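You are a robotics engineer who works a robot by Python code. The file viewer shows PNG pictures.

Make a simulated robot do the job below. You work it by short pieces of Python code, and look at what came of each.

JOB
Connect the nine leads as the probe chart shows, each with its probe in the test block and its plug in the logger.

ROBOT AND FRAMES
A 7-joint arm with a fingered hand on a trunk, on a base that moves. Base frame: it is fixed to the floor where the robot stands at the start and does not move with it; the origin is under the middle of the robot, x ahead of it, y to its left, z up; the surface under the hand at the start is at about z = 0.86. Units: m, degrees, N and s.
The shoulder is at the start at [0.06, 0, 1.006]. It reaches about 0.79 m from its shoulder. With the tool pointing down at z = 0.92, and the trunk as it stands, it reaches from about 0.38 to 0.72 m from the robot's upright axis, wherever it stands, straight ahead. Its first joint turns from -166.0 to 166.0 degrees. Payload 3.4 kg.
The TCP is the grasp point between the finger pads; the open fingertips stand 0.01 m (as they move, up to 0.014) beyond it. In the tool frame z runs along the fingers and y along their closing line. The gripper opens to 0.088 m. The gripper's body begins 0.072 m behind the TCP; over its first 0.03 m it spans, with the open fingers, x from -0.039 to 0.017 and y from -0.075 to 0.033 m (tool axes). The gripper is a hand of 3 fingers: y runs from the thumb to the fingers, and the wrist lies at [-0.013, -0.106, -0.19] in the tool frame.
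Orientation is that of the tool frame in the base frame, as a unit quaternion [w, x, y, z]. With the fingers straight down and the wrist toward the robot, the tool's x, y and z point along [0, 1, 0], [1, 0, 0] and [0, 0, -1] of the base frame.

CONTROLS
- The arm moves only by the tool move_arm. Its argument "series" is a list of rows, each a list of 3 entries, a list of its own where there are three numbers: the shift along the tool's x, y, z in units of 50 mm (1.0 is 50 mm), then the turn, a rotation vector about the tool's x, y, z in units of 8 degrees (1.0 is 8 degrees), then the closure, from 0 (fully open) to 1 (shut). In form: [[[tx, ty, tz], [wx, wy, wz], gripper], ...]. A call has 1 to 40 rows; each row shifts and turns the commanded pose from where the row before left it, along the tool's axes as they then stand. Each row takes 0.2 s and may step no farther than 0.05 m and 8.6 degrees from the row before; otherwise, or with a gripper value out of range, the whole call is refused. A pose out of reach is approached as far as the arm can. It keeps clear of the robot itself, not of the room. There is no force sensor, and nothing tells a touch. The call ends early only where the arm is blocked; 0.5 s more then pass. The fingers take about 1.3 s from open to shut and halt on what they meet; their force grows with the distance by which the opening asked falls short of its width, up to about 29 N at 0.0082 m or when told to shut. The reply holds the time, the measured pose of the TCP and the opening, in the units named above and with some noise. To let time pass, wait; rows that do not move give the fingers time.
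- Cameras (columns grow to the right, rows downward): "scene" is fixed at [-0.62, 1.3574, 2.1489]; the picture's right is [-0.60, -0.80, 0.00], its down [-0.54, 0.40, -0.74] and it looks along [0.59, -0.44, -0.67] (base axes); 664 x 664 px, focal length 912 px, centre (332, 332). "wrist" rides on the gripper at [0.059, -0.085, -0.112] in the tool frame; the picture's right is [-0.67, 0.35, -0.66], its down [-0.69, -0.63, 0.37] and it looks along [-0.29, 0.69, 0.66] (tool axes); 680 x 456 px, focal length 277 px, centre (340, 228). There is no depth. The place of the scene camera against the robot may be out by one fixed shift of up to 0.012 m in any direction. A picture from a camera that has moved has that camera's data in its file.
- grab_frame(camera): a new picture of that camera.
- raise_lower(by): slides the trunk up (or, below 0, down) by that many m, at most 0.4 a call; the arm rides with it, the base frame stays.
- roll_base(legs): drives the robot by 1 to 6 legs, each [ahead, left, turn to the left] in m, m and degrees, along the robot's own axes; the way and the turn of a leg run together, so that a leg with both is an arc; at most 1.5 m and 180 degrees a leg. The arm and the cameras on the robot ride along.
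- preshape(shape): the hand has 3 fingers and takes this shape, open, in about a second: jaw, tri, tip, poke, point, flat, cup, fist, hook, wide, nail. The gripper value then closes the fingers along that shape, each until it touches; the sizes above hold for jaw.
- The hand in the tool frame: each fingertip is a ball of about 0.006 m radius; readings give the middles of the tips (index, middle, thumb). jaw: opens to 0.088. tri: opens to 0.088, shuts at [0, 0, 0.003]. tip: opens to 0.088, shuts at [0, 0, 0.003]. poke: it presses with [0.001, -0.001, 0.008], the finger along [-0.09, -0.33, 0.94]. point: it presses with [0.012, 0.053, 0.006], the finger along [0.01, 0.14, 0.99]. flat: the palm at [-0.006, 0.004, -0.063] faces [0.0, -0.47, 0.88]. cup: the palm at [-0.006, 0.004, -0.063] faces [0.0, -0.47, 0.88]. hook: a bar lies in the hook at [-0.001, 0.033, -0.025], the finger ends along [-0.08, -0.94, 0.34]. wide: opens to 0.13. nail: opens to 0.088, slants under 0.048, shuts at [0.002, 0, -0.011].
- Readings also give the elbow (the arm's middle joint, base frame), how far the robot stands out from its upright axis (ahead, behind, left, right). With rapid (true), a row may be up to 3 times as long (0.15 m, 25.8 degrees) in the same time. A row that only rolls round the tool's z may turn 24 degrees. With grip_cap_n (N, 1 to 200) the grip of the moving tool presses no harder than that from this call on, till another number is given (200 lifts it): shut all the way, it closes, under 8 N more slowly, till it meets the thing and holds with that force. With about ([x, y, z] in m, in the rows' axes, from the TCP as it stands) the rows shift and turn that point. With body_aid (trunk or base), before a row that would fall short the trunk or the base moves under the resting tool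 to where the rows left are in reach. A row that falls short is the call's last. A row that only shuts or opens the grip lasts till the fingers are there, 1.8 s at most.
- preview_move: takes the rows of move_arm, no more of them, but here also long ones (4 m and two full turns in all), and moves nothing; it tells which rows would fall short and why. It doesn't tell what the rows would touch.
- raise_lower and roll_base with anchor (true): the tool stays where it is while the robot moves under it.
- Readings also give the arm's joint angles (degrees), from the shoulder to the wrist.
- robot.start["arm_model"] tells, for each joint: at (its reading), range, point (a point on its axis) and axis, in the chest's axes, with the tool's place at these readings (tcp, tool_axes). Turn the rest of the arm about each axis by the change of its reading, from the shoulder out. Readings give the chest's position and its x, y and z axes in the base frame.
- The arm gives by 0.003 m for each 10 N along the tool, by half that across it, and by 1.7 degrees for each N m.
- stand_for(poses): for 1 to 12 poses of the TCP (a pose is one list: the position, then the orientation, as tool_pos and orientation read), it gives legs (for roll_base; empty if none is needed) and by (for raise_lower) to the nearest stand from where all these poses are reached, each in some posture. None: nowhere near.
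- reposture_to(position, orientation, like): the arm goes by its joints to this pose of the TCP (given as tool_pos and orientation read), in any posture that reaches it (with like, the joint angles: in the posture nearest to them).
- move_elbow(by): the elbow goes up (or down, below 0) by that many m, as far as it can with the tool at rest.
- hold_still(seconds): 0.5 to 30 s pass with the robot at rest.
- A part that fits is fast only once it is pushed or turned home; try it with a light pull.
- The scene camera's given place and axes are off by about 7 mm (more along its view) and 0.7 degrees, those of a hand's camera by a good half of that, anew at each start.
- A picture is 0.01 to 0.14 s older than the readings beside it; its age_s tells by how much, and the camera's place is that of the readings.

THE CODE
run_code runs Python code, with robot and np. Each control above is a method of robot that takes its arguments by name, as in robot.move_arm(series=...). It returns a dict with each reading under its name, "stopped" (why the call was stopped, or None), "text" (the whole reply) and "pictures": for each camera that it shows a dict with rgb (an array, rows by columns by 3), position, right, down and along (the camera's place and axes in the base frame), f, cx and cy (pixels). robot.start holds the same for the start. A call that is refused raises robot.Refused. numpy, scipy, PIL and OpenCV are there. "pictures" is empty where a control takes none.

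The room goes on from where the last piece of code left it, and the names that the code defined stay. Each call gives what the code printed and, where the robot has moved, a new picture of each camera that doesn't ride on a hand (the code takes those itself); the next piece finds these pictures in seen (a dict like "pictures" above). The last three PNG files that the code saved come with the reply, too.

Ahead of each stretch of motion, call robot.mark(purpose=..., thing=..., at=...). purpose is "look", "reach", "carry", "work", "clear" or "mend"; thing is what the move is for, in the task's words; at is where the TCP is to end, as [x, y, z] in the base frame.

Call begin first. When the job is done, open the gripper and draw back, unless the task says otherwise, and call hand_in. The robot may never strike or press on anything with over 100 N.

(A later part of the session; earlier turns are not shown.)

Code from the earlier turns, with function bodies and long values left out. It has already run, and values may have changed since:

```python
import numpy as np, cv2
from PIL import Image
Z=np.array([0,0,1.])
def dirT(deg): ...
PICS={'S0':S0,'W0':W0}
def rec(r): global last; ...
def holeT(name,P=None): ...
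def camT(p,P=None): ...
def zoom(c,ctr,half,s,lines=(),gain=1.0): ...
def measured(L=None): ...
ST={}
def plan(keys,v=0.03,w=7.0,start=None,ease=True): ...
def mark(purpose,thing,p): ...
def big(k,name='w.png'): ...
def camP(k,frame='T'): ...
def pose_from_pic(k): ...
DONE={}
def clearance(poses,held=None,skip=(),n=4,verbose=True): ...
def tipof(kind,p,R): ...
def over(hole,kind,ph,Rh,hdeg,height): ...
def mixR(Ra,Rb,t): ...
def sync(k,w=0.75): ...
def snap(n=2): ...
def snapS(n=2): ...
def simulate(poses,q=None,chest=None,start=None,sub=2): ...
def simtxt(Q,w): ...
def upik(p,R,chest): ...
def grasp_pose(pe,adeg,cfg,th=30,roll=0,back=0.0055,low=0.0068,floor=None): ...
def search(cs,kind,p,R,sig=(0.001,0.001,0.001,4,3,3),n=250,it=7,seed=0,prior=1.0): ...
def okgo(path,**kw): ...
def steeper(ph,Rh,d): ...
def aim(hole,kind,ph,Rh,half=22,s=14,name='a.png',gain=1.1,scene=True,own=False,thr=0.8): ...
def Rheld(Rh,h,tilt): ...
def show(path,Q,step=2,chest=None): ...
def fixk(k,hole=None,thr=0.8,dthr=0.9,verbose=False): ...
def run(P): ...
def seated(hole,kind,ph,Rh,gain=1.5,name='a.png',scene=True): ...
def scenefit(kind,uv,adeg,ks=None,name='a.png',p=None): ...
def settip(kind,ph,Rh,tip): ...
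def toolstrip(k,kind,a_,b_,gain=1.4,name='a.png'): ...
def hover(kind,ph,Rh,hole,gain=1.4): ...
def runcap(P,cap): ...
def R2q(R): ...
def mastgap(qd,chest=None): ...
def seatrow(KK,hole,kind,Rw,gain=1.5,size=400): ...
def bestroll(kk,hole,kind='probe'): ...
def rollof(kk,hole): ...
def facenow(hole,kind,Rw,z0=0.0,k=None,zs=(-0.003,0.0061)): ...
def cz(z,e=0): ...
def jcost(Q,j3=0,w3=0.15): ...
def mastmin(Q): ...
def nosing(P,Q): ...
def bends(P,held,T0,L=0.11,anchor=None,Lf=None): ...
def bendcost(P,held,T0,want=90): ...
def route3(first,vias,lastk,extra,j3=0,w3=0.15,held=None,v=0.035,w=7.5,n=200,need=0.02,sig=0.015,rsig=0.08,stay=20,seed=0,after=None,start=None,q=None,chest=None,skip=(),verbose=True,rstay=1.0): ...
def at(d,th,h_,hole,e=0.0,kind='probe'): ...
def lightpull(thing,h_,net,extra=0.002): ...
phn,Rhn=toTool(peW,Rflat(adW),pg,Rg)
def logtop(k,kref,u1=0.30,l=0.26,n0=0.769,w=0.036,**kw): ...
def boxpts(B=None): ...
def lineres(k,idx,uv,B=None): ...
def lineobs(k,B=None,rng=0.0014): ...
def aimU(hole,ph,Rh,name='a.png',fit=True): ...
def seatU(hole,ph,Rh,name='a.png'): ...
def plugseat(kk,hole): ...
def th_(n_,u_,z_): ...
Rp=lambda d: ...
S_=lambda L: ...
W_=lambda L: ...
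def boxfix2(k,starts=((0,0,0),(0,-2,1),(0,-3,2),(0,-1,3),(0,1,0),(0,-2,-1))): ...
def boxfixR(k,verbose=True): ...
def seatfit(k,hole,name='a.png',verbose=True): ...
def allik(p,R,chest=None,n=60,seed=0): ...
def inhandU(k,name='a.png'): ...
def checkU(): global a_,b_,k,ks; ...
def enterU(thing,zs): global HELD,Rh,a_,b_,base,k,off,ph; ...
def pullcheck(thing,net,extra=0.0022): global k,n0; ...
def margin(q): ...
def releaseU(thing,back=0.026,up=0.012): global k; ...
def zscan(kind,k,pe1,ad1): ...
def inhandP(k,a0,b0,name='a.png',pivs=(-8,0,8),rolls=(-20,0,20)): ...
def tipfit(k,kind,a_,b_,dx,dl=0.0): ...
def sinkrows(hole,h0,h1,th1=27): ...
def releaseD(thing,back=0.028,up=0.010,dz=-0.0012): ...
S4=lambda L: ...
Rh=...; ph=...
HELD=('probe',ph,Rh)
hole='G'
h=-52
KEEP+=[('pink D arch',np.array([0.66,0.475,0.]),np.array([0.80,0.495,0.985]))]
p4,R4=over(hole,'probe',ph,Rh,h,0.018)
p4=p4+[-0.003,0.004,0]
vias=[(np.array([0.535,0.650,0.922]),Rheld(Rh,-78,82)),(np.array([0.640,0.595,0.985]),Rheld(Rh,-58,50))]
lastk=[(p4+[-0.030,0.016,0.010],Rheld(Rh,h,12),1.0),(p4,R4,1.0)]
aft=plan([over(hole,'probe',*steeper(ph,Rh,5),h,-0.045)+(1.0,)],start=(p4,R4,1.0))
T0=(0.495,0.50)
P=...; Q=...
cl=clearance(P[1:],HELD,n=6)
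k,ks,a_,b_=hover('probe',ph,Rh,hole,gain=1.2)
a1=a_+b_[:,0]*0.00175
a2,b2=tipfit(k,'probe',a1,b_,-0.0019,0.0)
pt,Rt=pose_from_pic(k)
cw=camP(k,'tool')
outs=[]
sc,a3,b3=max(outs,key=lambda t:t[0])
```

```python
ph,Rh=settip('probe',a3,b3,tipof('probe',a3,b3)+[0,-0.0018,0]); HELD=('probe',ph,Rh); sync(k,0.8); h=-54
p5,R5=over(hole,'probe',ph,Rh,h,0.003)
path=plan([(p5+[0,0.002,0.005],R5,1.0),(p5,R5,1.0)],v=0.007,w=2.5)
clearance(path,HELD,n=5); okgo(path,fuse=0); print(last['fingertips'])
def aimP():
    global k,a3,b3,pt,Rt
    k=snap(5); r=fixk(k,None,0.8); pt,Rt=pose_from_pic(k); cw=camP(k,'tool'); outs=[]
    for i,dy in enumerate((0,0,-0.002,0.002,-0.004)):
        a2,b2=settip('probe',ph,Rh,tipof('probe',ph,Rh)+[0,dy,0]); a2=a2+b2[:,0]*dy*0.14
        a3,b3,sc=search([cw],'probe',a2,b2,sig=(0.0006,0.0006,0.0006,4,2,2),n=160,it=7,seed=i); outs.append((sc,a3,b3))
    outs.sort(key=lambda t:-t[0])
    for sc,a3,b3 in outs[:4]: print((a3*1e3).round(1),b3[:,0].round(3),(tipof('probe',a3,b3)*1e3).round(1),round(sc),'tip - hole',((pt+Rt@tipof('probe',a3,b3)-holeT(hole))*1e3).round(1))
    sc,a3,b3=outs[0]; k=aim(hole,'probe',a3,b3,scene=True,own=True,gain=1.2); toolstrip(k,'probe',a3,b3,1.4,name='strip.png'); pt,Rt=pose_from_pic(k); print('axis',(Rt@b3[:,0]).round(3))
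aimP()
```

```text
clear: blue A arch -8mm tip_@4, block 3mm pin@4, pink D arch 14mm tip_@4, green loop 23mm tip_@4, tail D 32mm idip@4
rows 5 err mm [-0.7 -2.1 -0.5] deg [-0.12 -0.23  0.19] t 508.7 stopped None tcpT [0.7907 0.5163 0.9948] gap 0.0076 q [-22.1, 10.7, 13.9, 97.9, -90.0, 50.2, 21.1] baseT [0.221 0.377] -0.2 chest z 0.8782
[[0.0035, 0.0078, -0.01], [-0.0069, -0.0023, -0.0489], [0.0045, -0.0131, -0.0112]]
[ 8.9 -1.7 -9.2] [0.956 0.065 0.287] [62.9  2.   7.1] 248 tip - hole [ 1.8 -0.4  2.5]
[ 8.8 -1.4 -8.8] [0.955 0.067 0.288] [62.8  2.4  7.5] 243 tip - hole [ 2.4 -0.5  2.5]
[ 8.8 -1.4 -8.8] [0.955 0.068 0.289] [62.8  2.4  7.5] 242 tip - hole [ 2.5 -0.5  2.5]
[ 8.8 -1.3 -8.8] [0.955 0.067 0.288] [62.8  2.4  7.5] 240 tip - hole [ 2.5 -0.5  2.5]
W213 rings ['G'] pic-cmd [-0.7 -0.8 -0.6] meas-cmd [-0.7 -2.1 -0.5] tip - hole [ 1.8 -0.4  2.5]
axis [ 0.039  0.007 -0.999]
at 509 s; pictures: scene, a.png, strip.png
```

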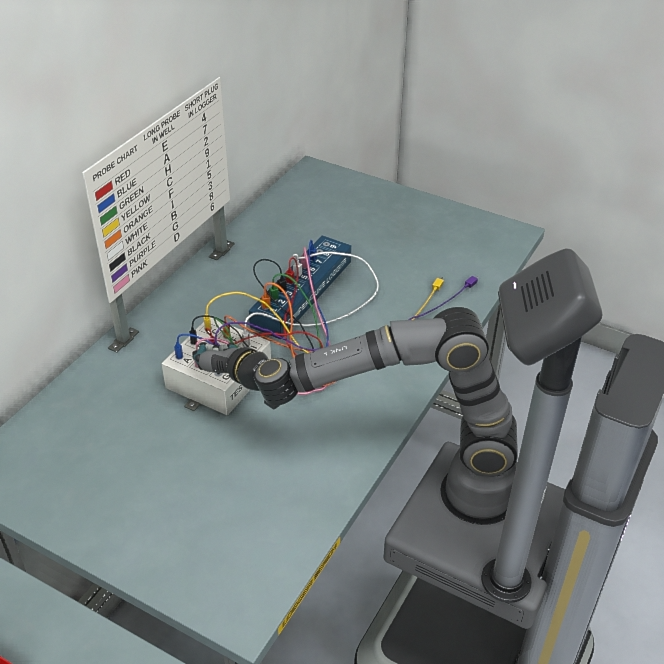

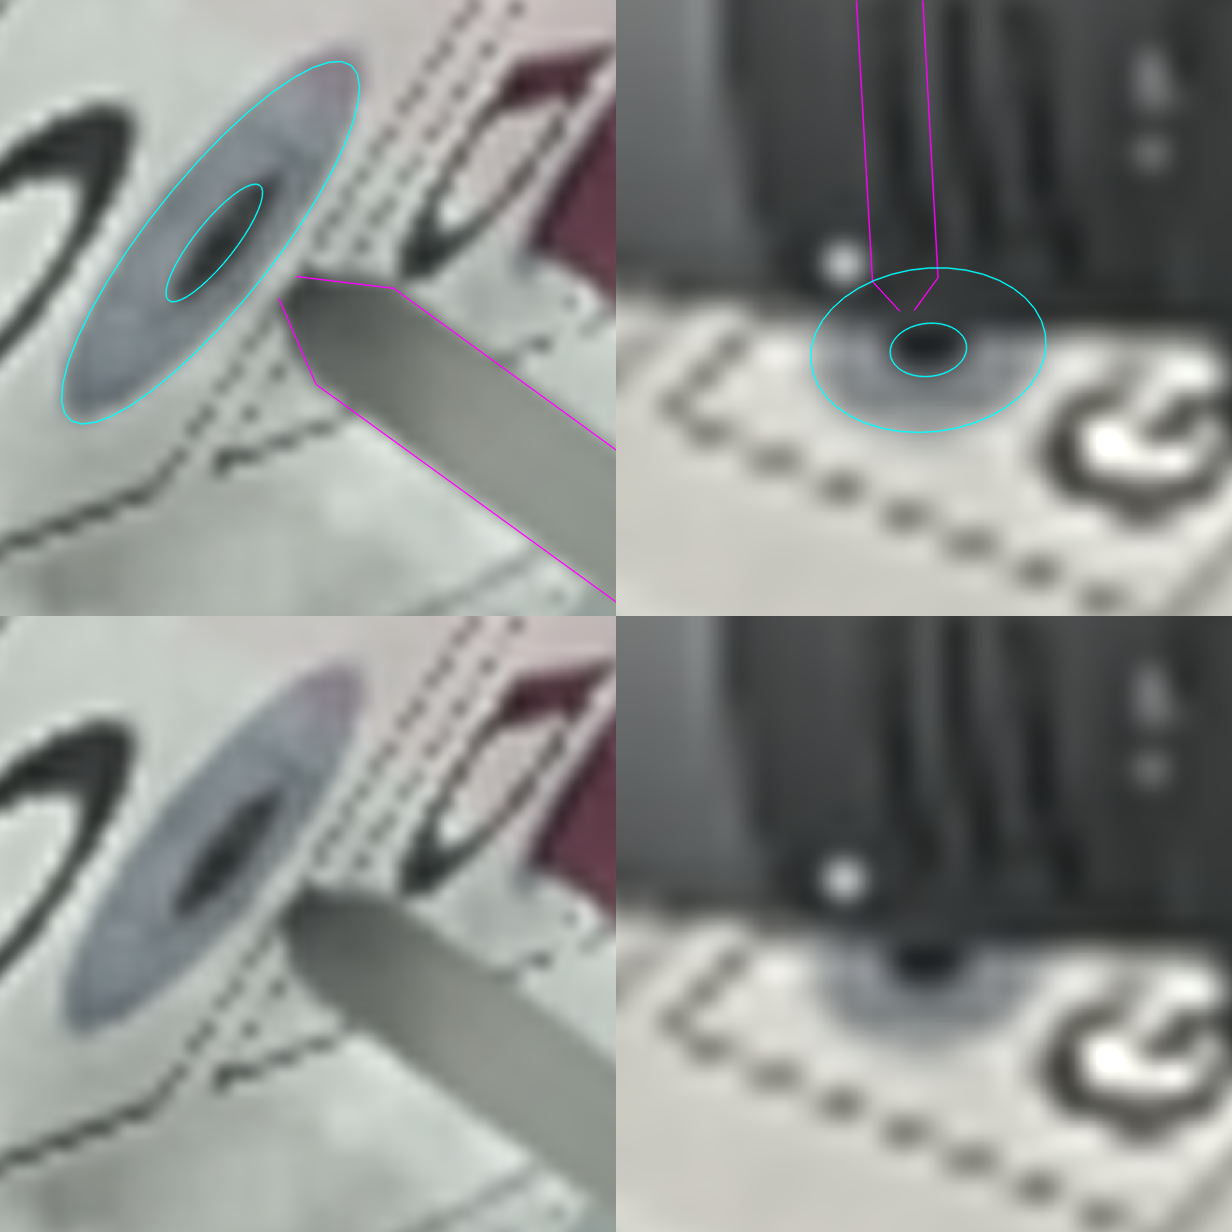

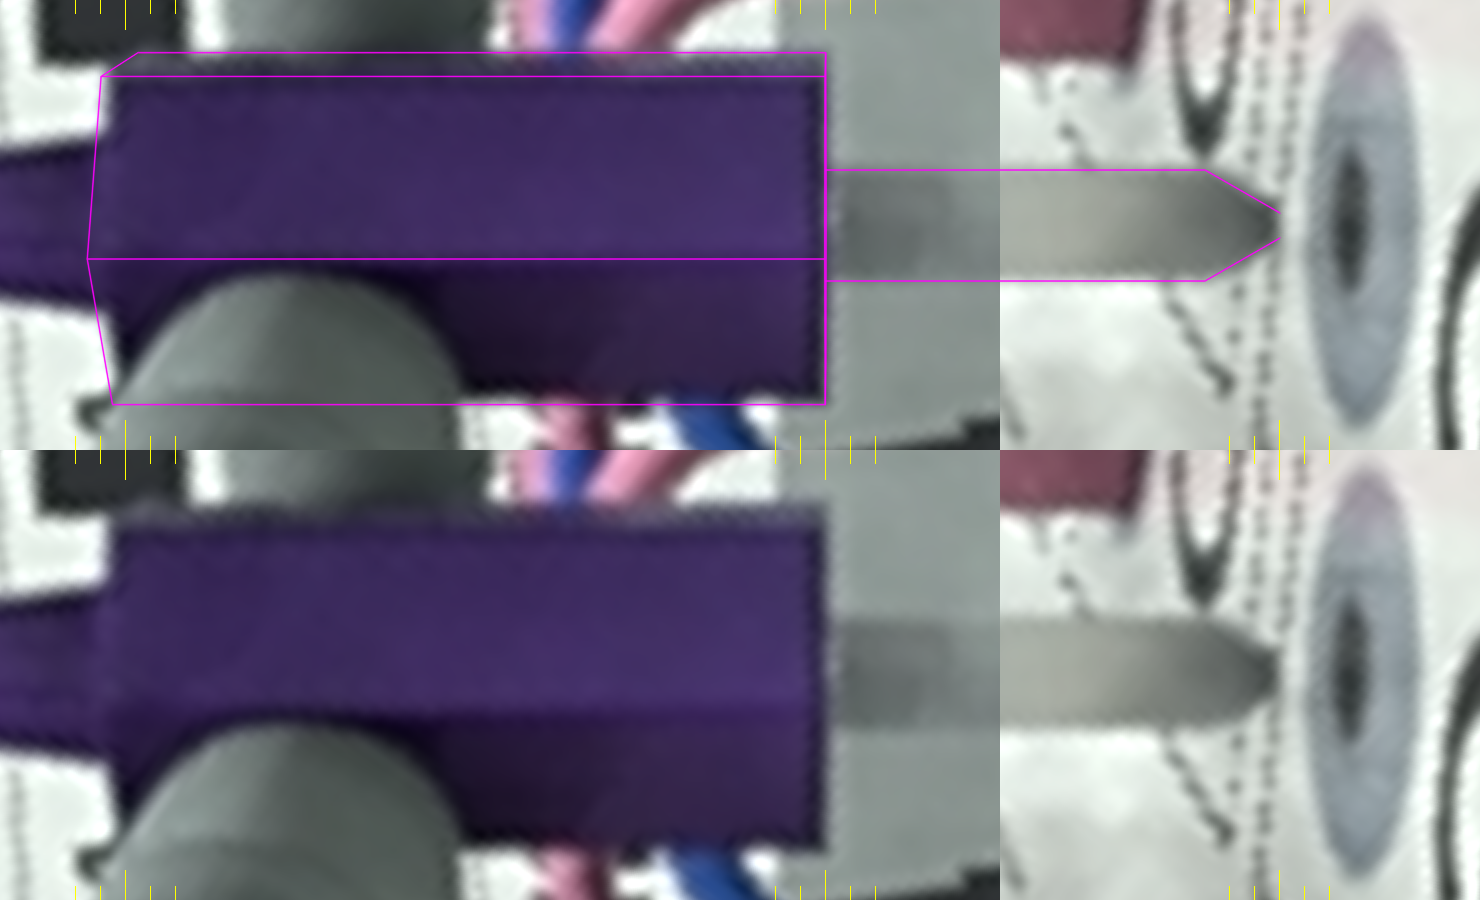

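```python
ph,Rh=a3,b3; HELD=('probe',ph,Rh); off=pt-ST['p']+[-0.0003,0.0001,0]; base=measured()[0]-ST['p']; tipH=tipof('probe',ph,Rh)
Rv=over(hole,'probe',ph,Rh,h,0)[1]; P=[]
for z_,t in ((0.002,0),(0.0008,0),(-0.0012,0),(-0.004,0.4),(-0.007,1.0)):
    R_=mixR(ST['R'],Rv,t); P.append((holeT(hole)+[0,0,z_]-R_@tipH-off,R_,1.0))
print(((P[0][0]-ST['p'])*1e3).round(1)); mark('work','purple probe',over(hole,'probe',ph,Rh,h,-0.0425)[0]); run(P)
k=aim(hole,'probe',ph,Rh,scene=False,own=True,gain=1.2); toolstrip(k,'probe',ph,Rh,1.3,name='strip.png')
```

```text
[-1.3  0.1 -0.6]
lag [ 0.3 -1.9 -1.3] [ 0.3  -0.01  0.1 ] t 510.3 stopped None tcpT [0.7928 0.5173 0.9844] gap 0.0074 q [-21.8, 11.4, 14.0, 97.7, -88.1, 49.4, 19.0] baseT [0.221 0.377] -0.2 chest z 0.8782
[[0.0035, 0.0078, -0.01], [-0.0069, -0.0023, -0.0489], [0.0032, -0.0131, -0.0108]]
W214 rings [] pic-cmd [-0.1 -1.3 -1.5] meas-cmd [ 0.3 -1.9 -1.3] tip - hole [ 0.9 -0.3 -7.9]
at 510 s; pictures: scene, a.png, strip.png
```

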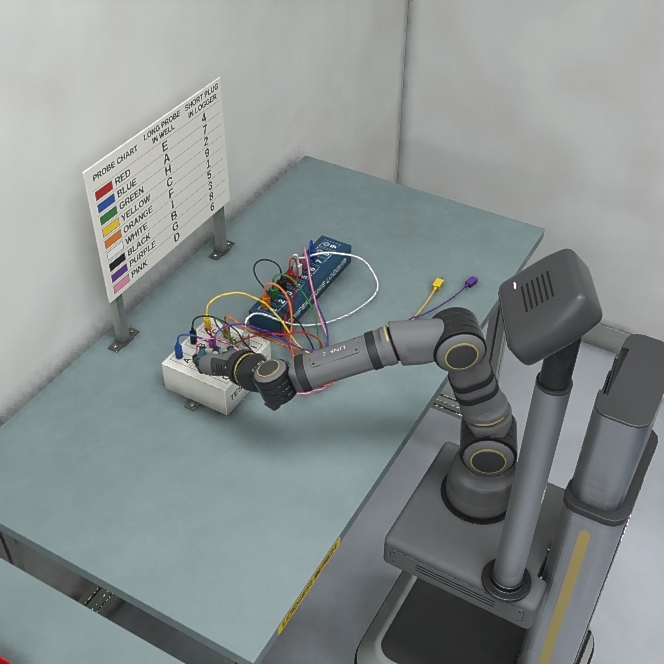

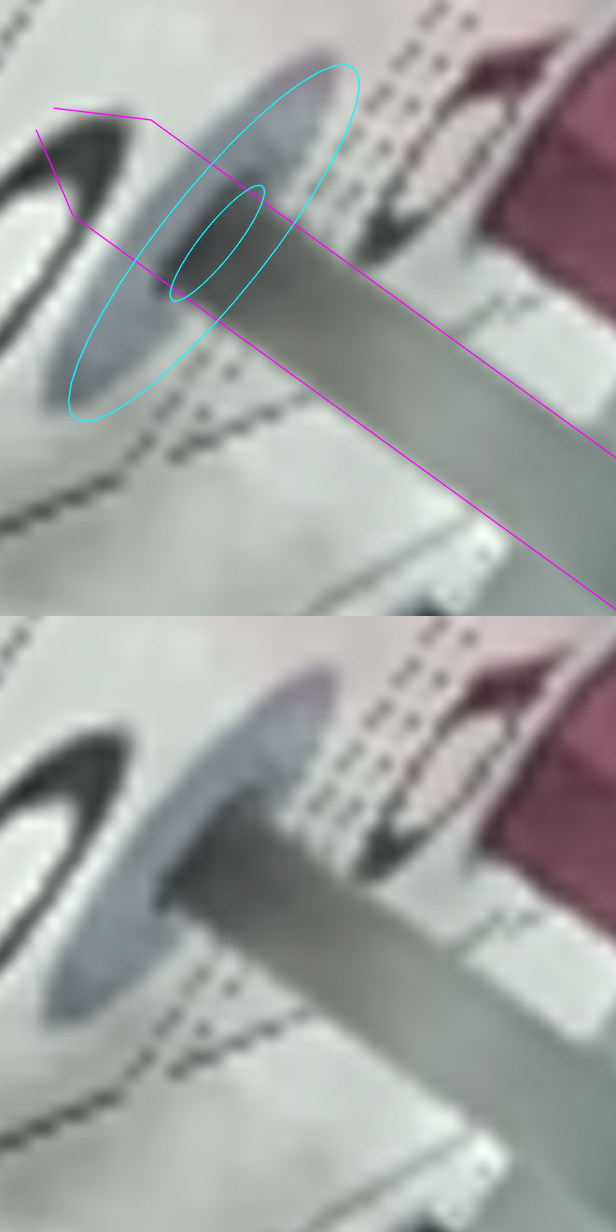

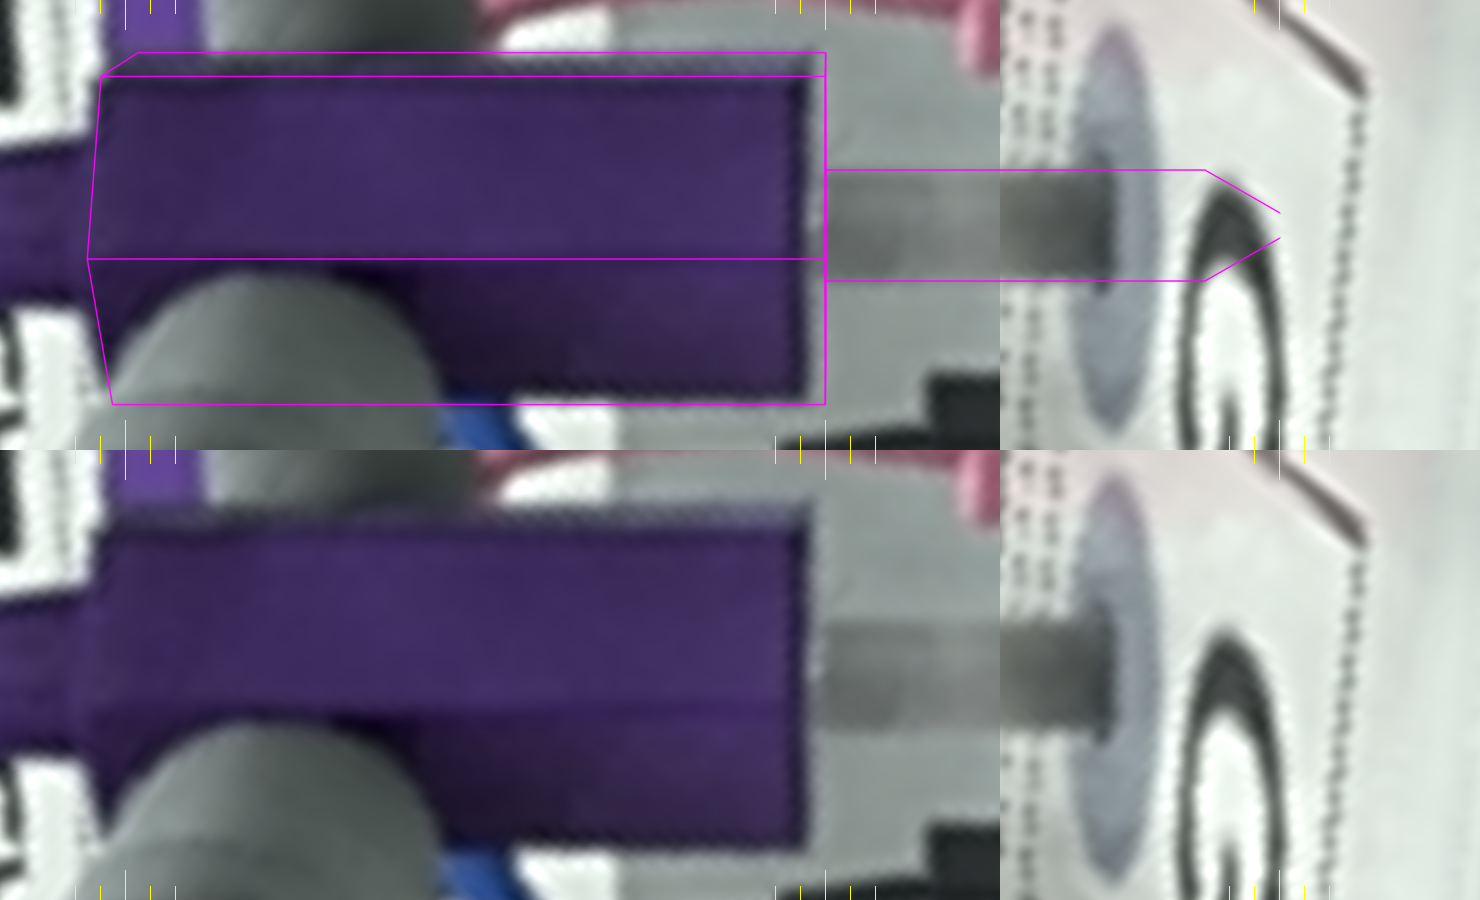

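```python
ph=ph-Rh[:,0]*0.0006; off=np.array([-0.0003,-0.001,-0.0006]); corr=-off; th0=np.degrees(np.arcsin(Rh[2,0])); base=0.5*(base+measured()[0]-ST['p']); print(th0,(corr*1e3).round(1),(base*1e3).round(1))
P=sinkrows(hole,h,-58,th1=26); cl=clearance(P,None,n=5,skip=('blue A arch',)); print(simtxt(*simulate(P)))
if cl>0.002:
    runcap(P,22); h=-58
    k,face=seated(hole,'probe',*steeper(ph,Rh,26-th0),scene=False); big(k); print('net',((measured()[0]-ST['p']-base)*1e3).round(1))
```

```text
16.694298660793212 [0.3 1.  0.6] [-0.2 -2.  -0.9]
clear: block 7mm itip@7, pink D arch 11mm tip_@0, in D 13mm idip@7, tail D 19mm idip@7, green loop 23mm tip_@0
end [-21.  15.  14.  97. -81.  50.  22.] j1 -22..-21 j4 95..97 j5 -86..-80 j6 50..50 j7 19..22 step 2 miss 0
lag [-0.2 -0.7  2. ] t 512.2 stopped None tcpT [0.7913 0.5169 0.9435] gap 0.0077 q [-21.0, 14.6, 14.2, 96.5, -81.2, 49.4, 22.2] baseT [0.221 0.377] -0.2 chest z 0.8772
[[0.0035, 0.0078, -0.01], [-0.0069, -0.0023, -0.0489], [0.0013, -0.0122, -0.0125]]
W215 rings [] pic-cmd [-0.4  0.4  1.7] face - hole [-0.3  0.3 -0.5] axis [-0.017 -0.006 -1.   ] in hand [  5.1  -2.5 -10.6] score 94
net [-0.1  1.3  3. ]
at 512 s; pictures: scene, a.png, w.png
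```

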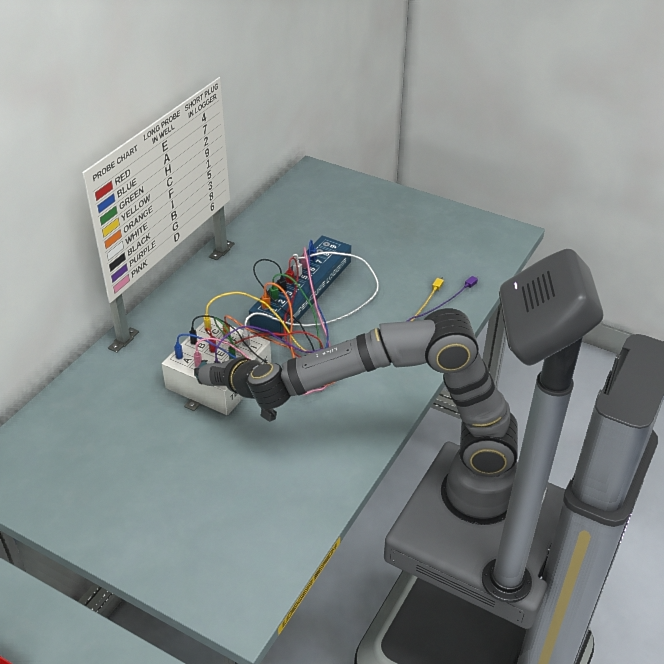

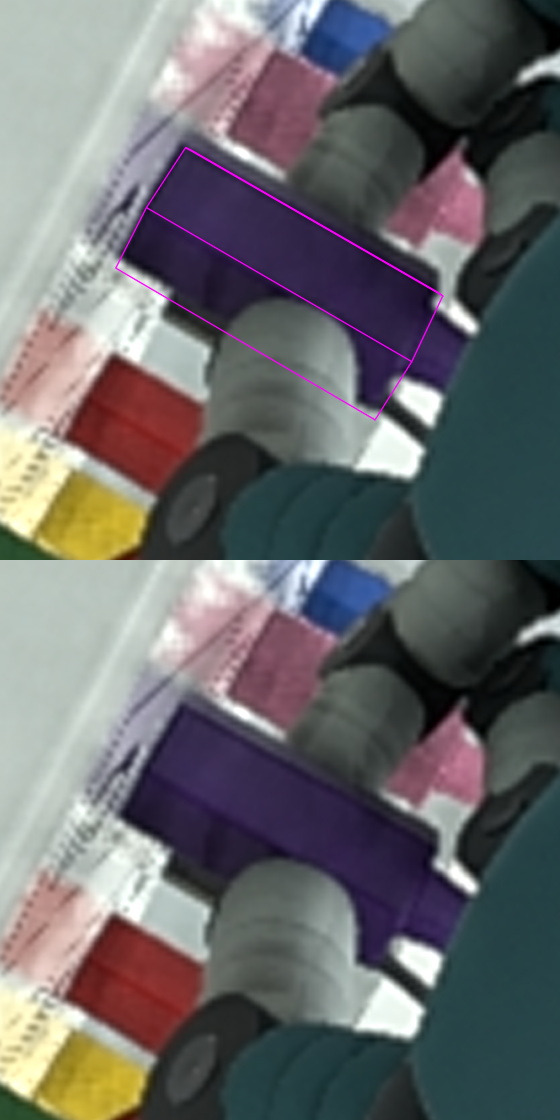

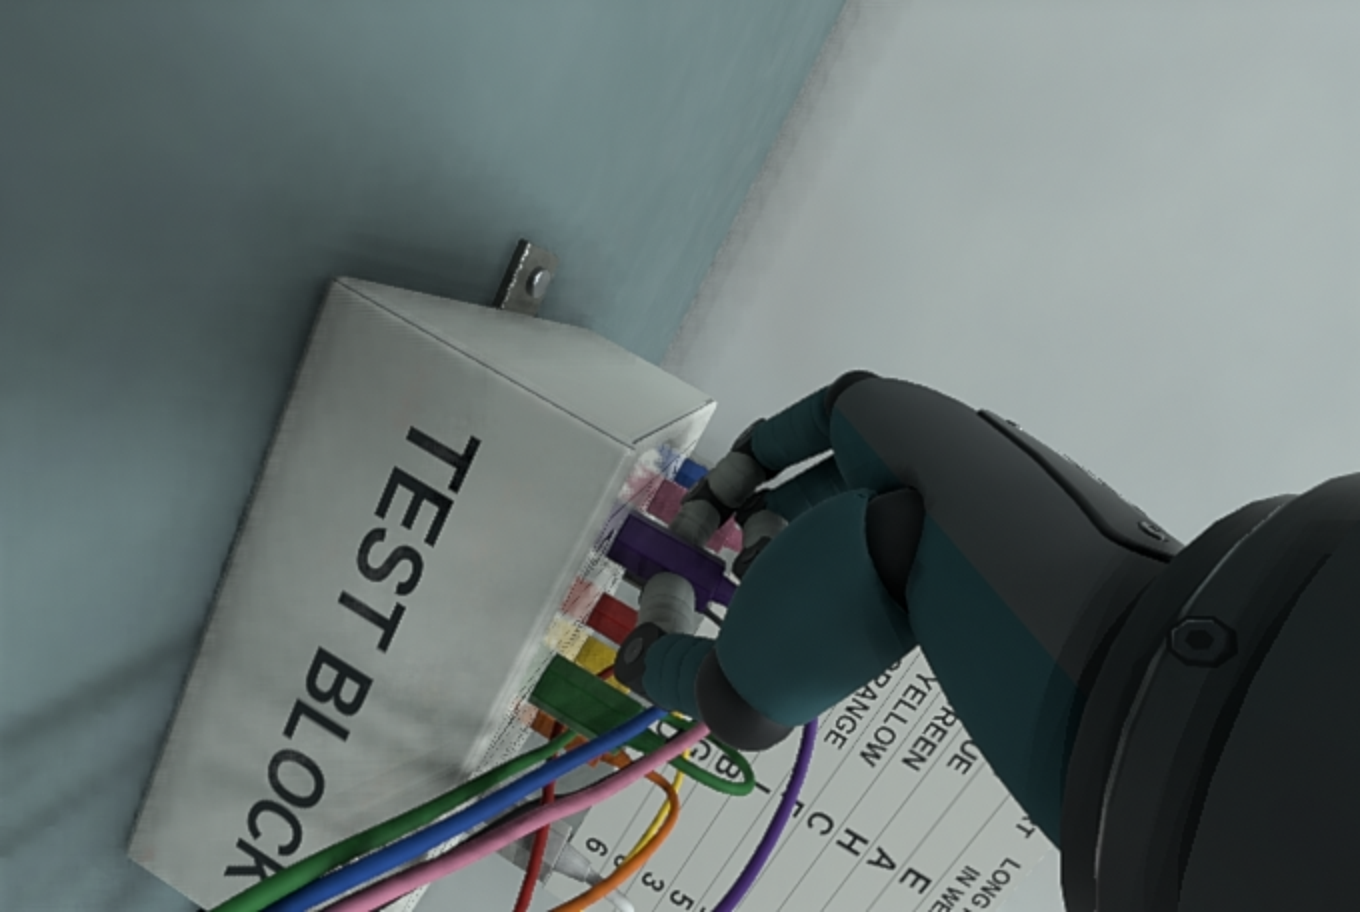

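```python
z_before=measured()[0][2]; p0_=ST['p'].copy(); R_=ST['R'].copy()
run([(p0_-Z*0.0022+dirT(h)*0.0004,R_,1.0)]); print('moved',round((measured()[0][2]-z_before)*1e3,1),'net',((measured()[0]-ST['p']-base)*1e3).round(1))
k1,face=seated(hole,'probe',*steeper(ph,Rh,26-th0),scene=False,name='b.png')
net_=(measured()[0]-ST['p']-base)[2]
if net_>0.0038:
    n0=lightpull('purple probe',h,net_+0.001,0.002); print('net',((measured()[0]-ST['p']-base)*1e3).round(1))
    k,face=seated(hole,'probe',*steeper(ph,Rh,26-th0),scene=False)
    Image.fromarray(np.hstack([np.array(Image.open('b.png')),np.array(Image.open('a.png'))])).save('a.png')
```

```text
lag [-0.6 -0.6  4. ] [ 0.25 -0.4  -0.  ] t 512.6 stopped None tcpT [0.7911 0.5167 0.9432] gap 0.0077 q [-21.0, 14.5, 14.2, 96.7, -81.4, 49.3, 22.4] baseT [0.222 0.377] -0.2 chest z 0.8773
[[0.0035, 0.0078, -0.01], [-0.0069, -0.0023, -0.0489], [0.0005, -0.0109, -0.0135]]
moved -0.2 net [-0.5  1.4  4.9]
W216 rings [] pic-cmd [-0.7  0.6  3.7] face - hole [ 0.9  0.9 -0.6] axis [-0.002 -0.005 -1.   ] in hand [  4.8  -1.2 -10.7] score 133
lag [-0.1 -1.  -1.1] [-0.01  0.01  0.05] t 513.7 stopped None tcpT [0.7904 0.518  0.9458] gap 0.007 q [-21.1, 14.5, 14.3, 96.1, -80.6, 49.7, 21.3] baseT [0.221 0.377] -0.2 chest z 0.8781
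[[0.003, 0.0074, -0.0107], [-0.0069, -0.0023, -0.0489], [0.0035, -0.0116, -0.0128]]
net [ 0.   1.  -0.1]
W217 rings [] pic-cmd [ 0.3 -0.7 -1.1] face - hole [0.9 0.2 1. ] axis [ 0.002 -0.009 -1.   ] in hand [ 6.2 -1.6 -9.9] score 126
at 514 s; pictures: scene, b.png, a.png
```

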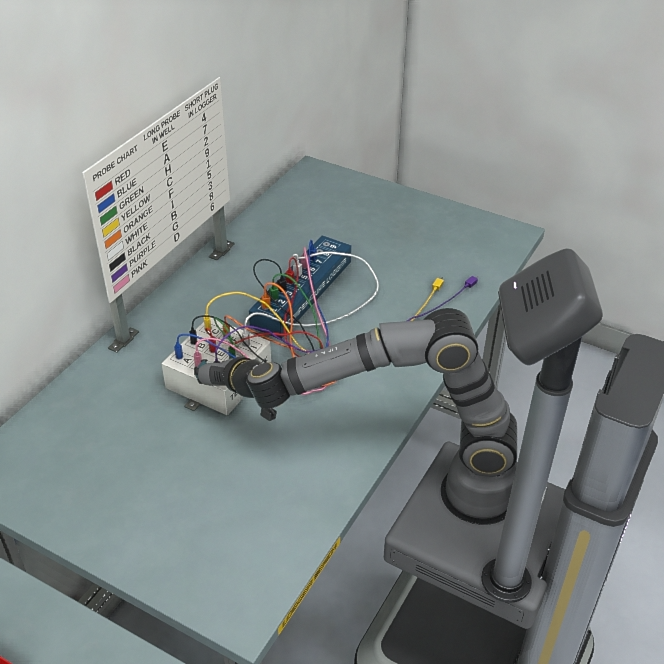

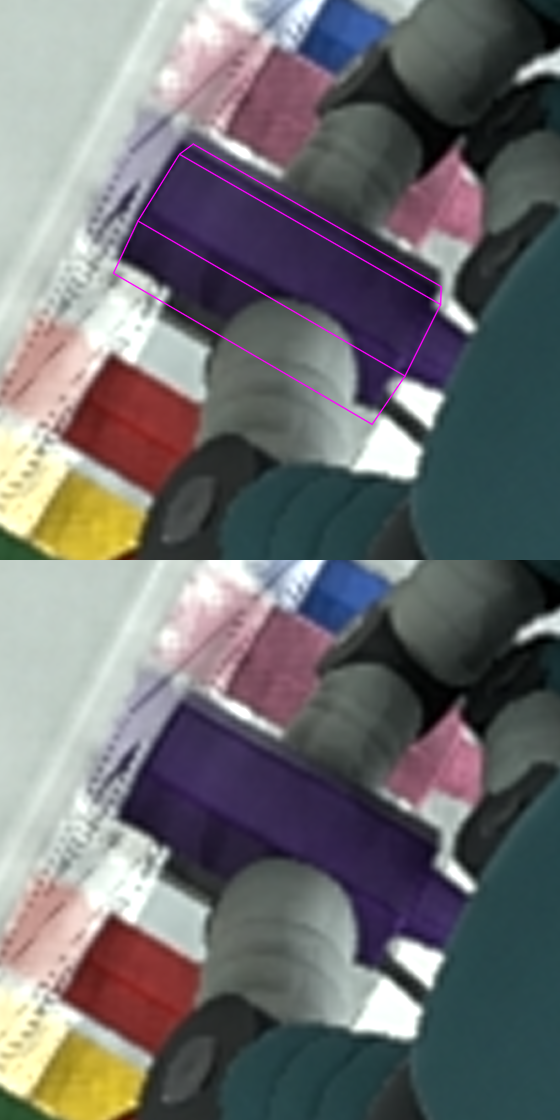

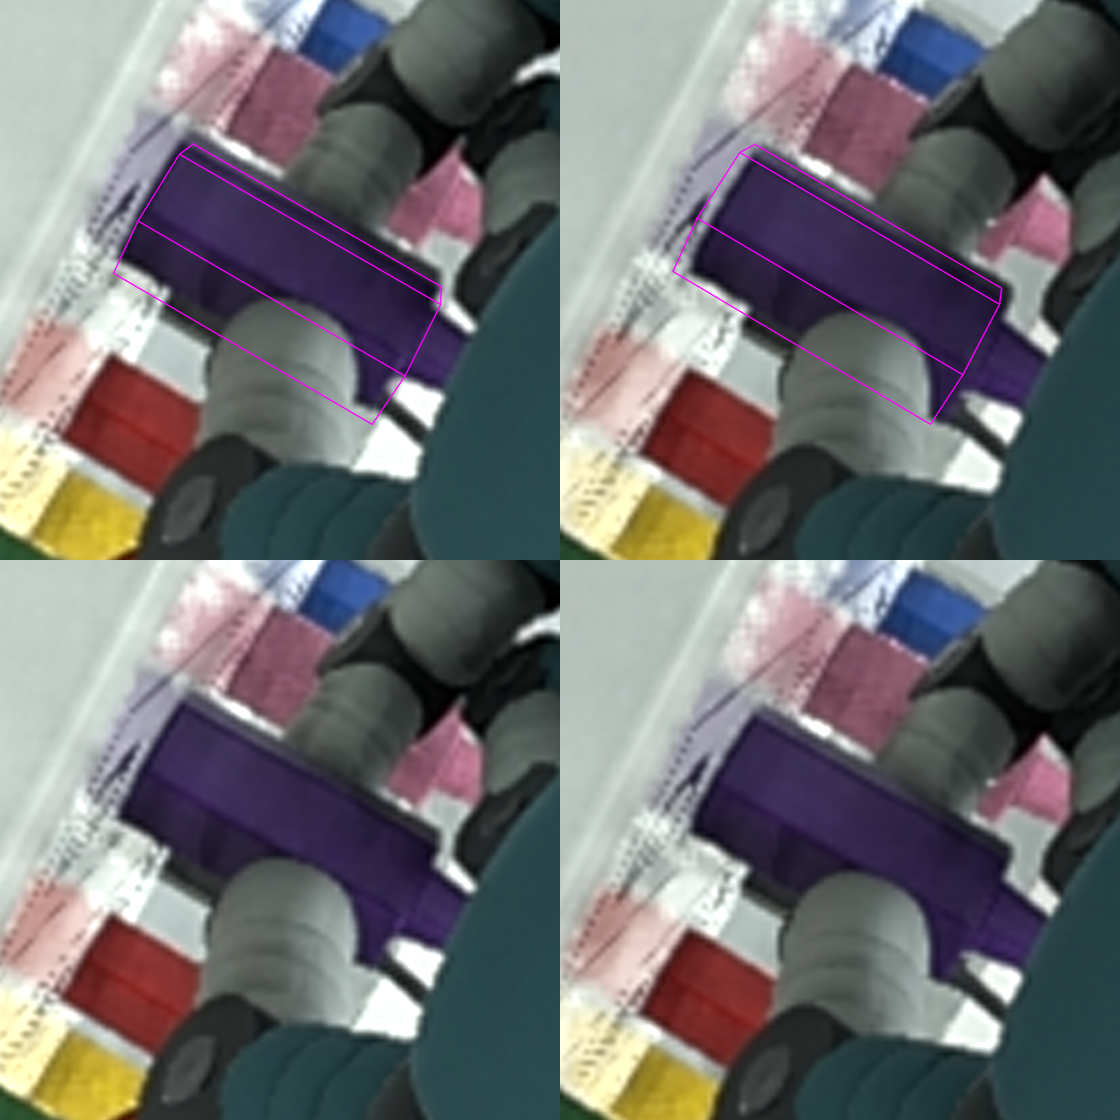

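```python
n0=ST['p'].copy(); R_=ST['R'].copy(); z_before=measured()[0][2]; k1=k
run([(n0+Z*0.0018,R_,1.0)]); print('moved',round((measured()[0][2]-z_before)*1e3,1),'net',((measured()[0]-ST['p']-base)*1e3).round(1))
k,face=seated(hole,'probe',*steeper(ph,Rh,26-th0),scene=False)
ims=[zoom(camT(PICS[kk]),(318,272),32,9,(),1.5) for kk in ('W216',k1,k)]; Image.fromarray(np.hstack(ims)).save('a.png')
```

```text
lag [-0.4 -1.3 -3.1] [-0.11  0.15  0.1 ] t 514.2 stopped None tcpT [0.7907 0.5175 0.946 ] gap 0.0069 q [-21.1, 14.4, 14.4, 96.1, -80.4, 49.7, 21.0] baseT [0.221 0.377] -0.2 chest z 0.878
[[0.0029, 0.0075, -0.0109], [-0.0069, -0.0023, -0.0489], [0.0035, -0.0116, -0.0128]]
moved -0.3 net [-0.2  0.8 -2.2]
W218 rings [] pic-cmd [-0.4 -0.5 -3.6] face - hole [ 0.6  0.4 -0.3] axis [ 0.002 -0.009 -1.   ] in hand [ 6.6 -1.2 -9.4] score 131
at 514 s; pictures: scene, a.png
```

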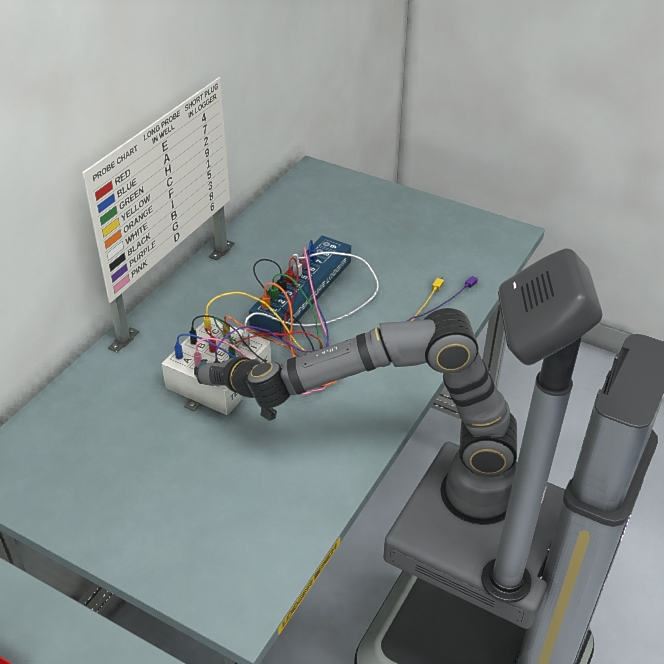

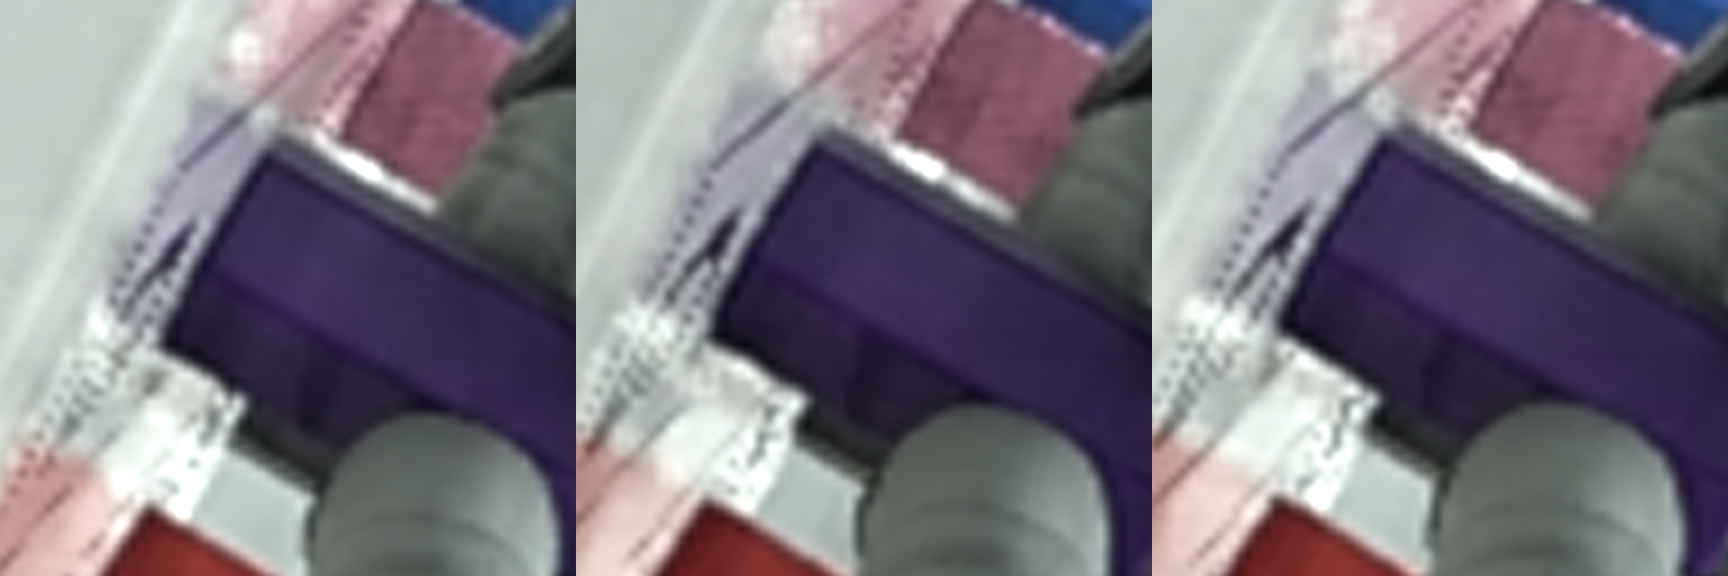

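```python
DONE['G']='purple'
releaseD('purple probe',dz=-0.0005); k=snap(5); big(k)
ks=snapS(5)
peP,adP=scenefit('plug',(471.2,281.5),-112,ks=ks,name='b.png'); peY,adY=scenefit('plug',(438,283.5),-88,ks=ks)
Image.fromarray(np.vstack([np.array(Image.open('b.png')),np.array(Image.open('a.png'))])).save('a.png')
for nb,ub in ((0.222,0.15),(0.222,0.24),(0.16,0.07),(0.15,0.1),(0.17,0.15)):
    ch=(np.array([nb,ub,0.877]),np.eye(3)); print(nb,ub)
    for nm,(p_,R_) in (('P',grasp_pose(peP,adP,'U',th=28,roll=1,back=0.004,low=0.008)),('Y',grasp_pose(peY,adY,'U',th=28,roll=1,back=0.004,low=0.008)),('8',over('8','plug',phn,Rhn,90,0.016)),('9',over('9','plug',phn,Rhn,90,0.016))):
        q,e=upik(p_,R_,ch); print('   ',nm,q.round(),round(e*1e3),round(mastgap(q),3))
```

```text
rows 6 err mm [-1.2 -0.   0. ] deg [0.   0.01 0.05] t 516.7 stopped None tcpT [0.7753 0.5415 0.9574] gap 0.0251 q [-23.8, 14.4, 16.1, 94.3, -78.8, 54.2, 20.2] baseT [0.221 0.377] -0.2 chest z 0.8782
plug [([0.498, -0.0513, 0.8655], np.float64(-102.9), 50), ([0.4988, -0.0532, 0.8655], np.float64(-104.1), 49)]
plug [([0.5604, -0.0053, 0.8656], np.float64(-89.3), 44), ([0.5604, -0.0052, 0.8655], np.float64(-89.5), 43)]
0.222 0.15
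    P [ 39. -40.   0. 149.  -9.  25. -29.] 0 0.124
    Y [ 25. -33.   0. 145. -10.  23. -27.] 0 0.165
    8 [ 29.  38.   0.  64.  70.  75. -25.] 0 0.426
    9 [ 32.  43.   0.  56.  69.  79. -23.] 0 0.443
0.222 0.24
    P [ 57. -22.   0. 137.  25.  21. -73.] 0 0.186
    Y [ 45. -20.   0. 135.  29.  22. -78.] 0 0.197
    8 [ 37.  58.   0.  30.  68.  88. -15.] 0 0.482
    9 [ 40.  57.  -0.  32.  68.  89. -17.] 14 0.483
0.16 0.07
    P [  7. -32.   0. 144. -46.  38.  26.] 0 0.2
    Y [ -0. -22.   0. 137. -45.  31.  23.] 0 0.222
    8 [ 18.  46.   0.  51.  69.  67. -16.] 0 0.435
    9 [ 21.  50.   0.  44.  68.  71. -14.] 0 0.45
0.15 0.1
    P [ 15. -28.   0. 142. -43.  32.  19.] 0 0.193
    Y [  7. -19.   0. 135. -41.  26.  14.] 0 0.221
    8 [ 21.  55.   0.  36.  67.  71. -11.] 0 0.458
    9 [24. 67. -0. 14. 65. 78. -3.] 0 0.483
0.17 0.15
    P [ 30. -28.   0. 142. -27.  24.  -6.] 0 0.174
    Y [ 20. -21.   0. 136. -23.  20. -12.] 0 0.206
    8 [ 27.  56.   0.  35.  67.  77. -13.] 0 0.467
    9 [29. 70. -0.  9. 66. 84. -3.] 5 0.492
at 517 s; pictures: scene, w.png, b.png, a.png
```

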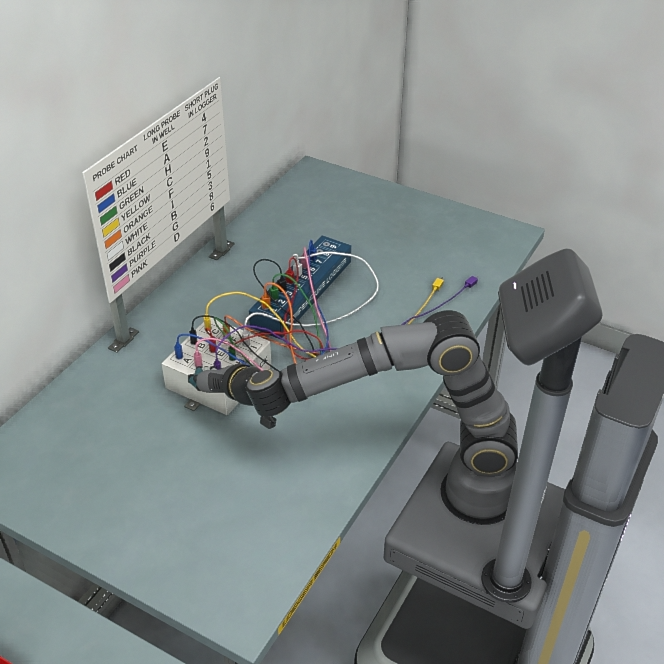

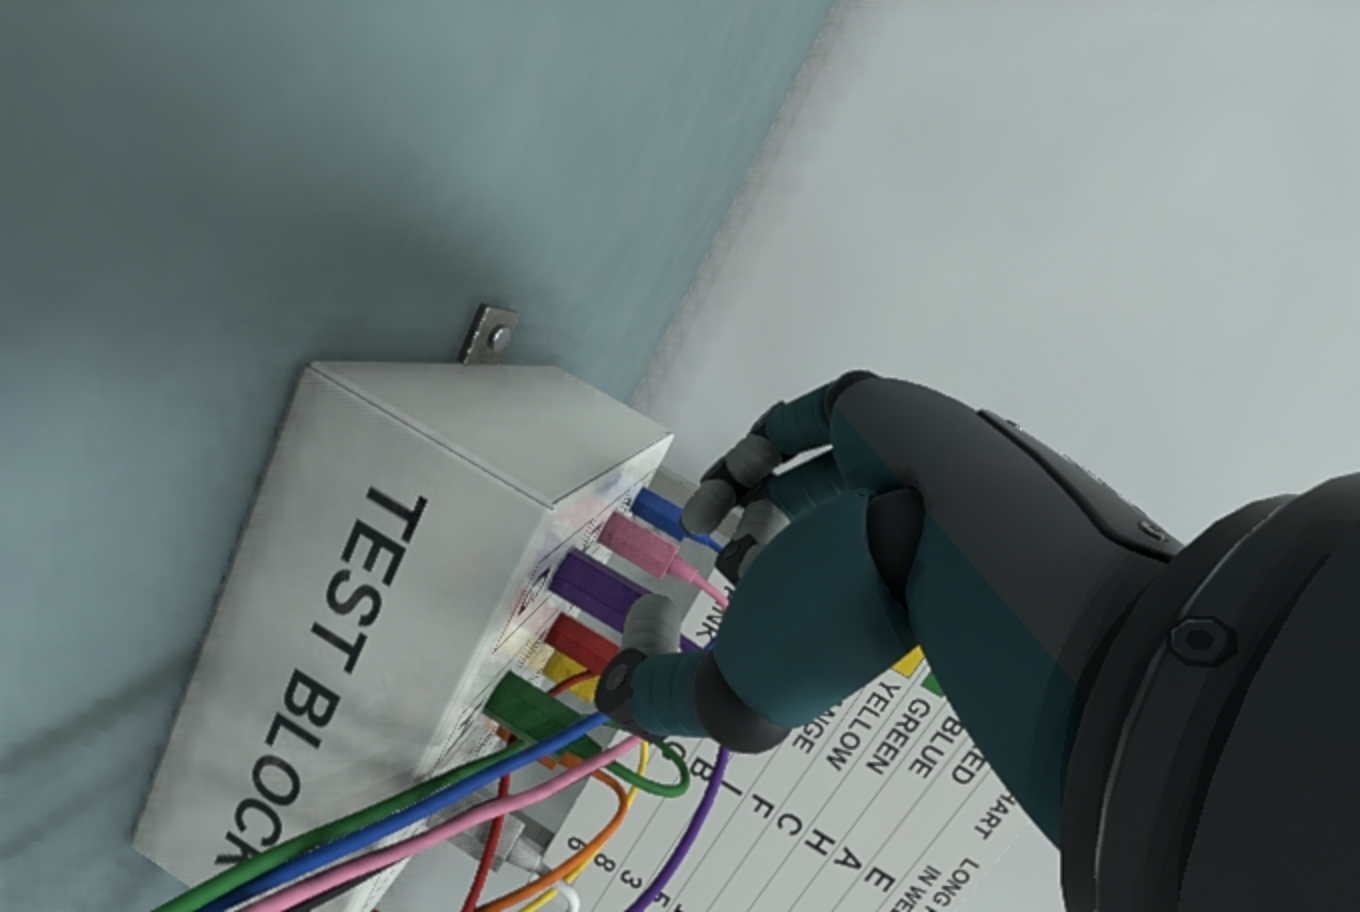

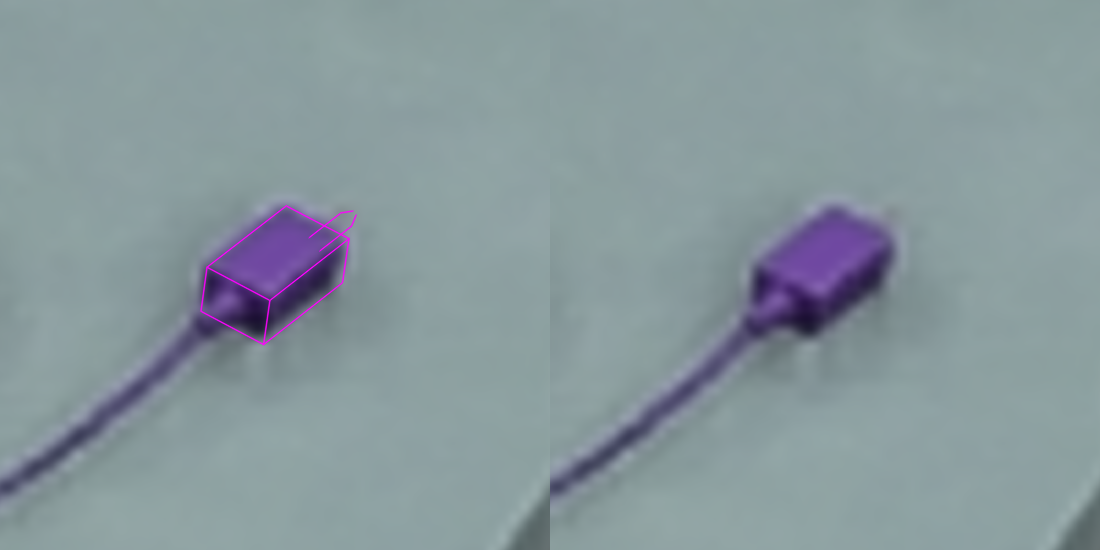

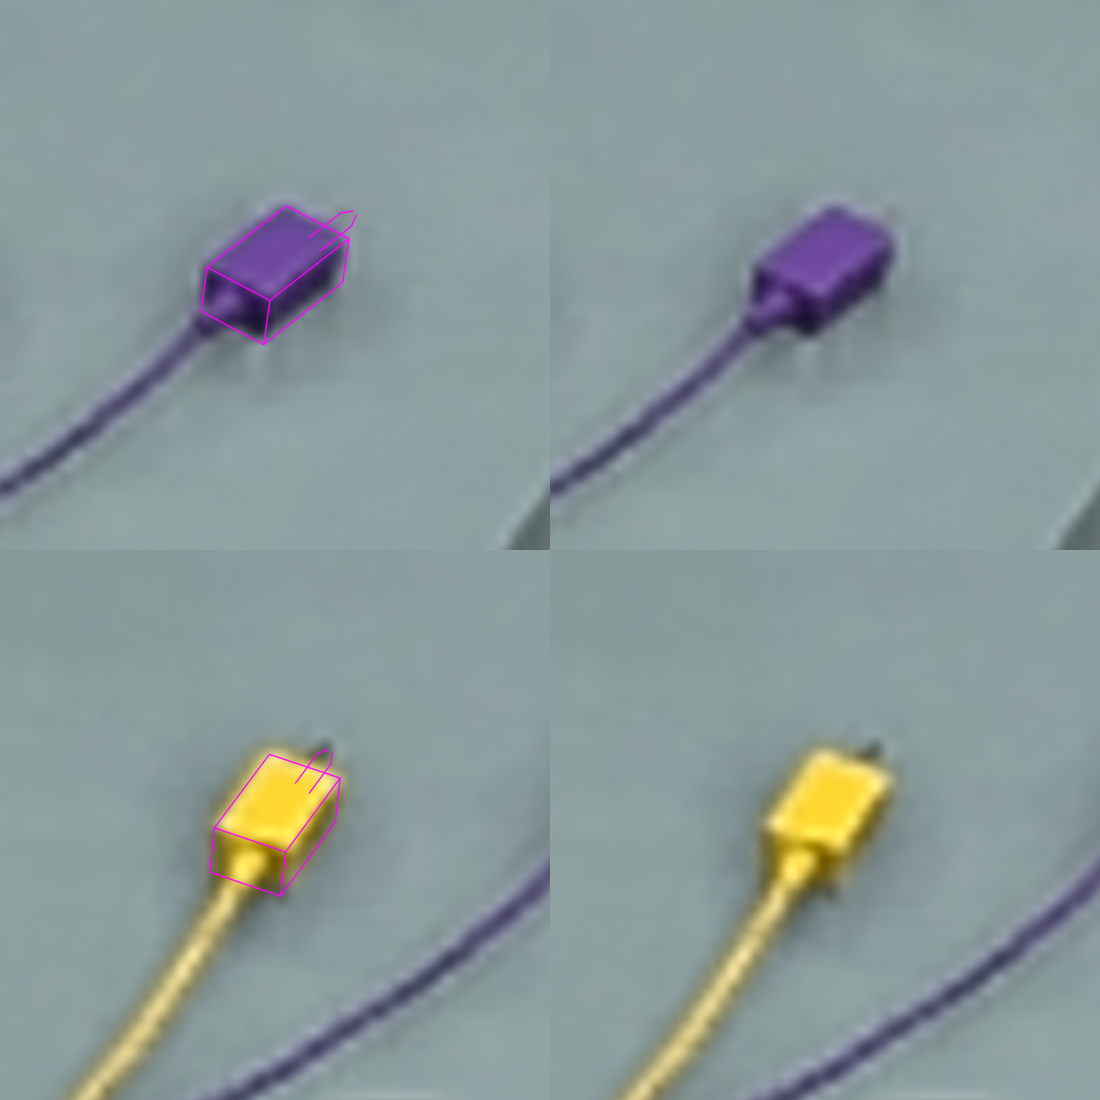

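```python
ks=snapS(6)
Image.fromarray(PICS[ks]['rgb']).crop((150,170,560,480)).resize((1435,1085),Image.BICUBIC).save('s.png')
print(peP,adP,peY,adY)
```

```text
[ 0.4980499  -0.05131948  0.86554201] -102.88335183089625 [ 0.56043835 -0.0052656   0.86555218] -89.33935023425914
at 517 s; pictures: s.png
```

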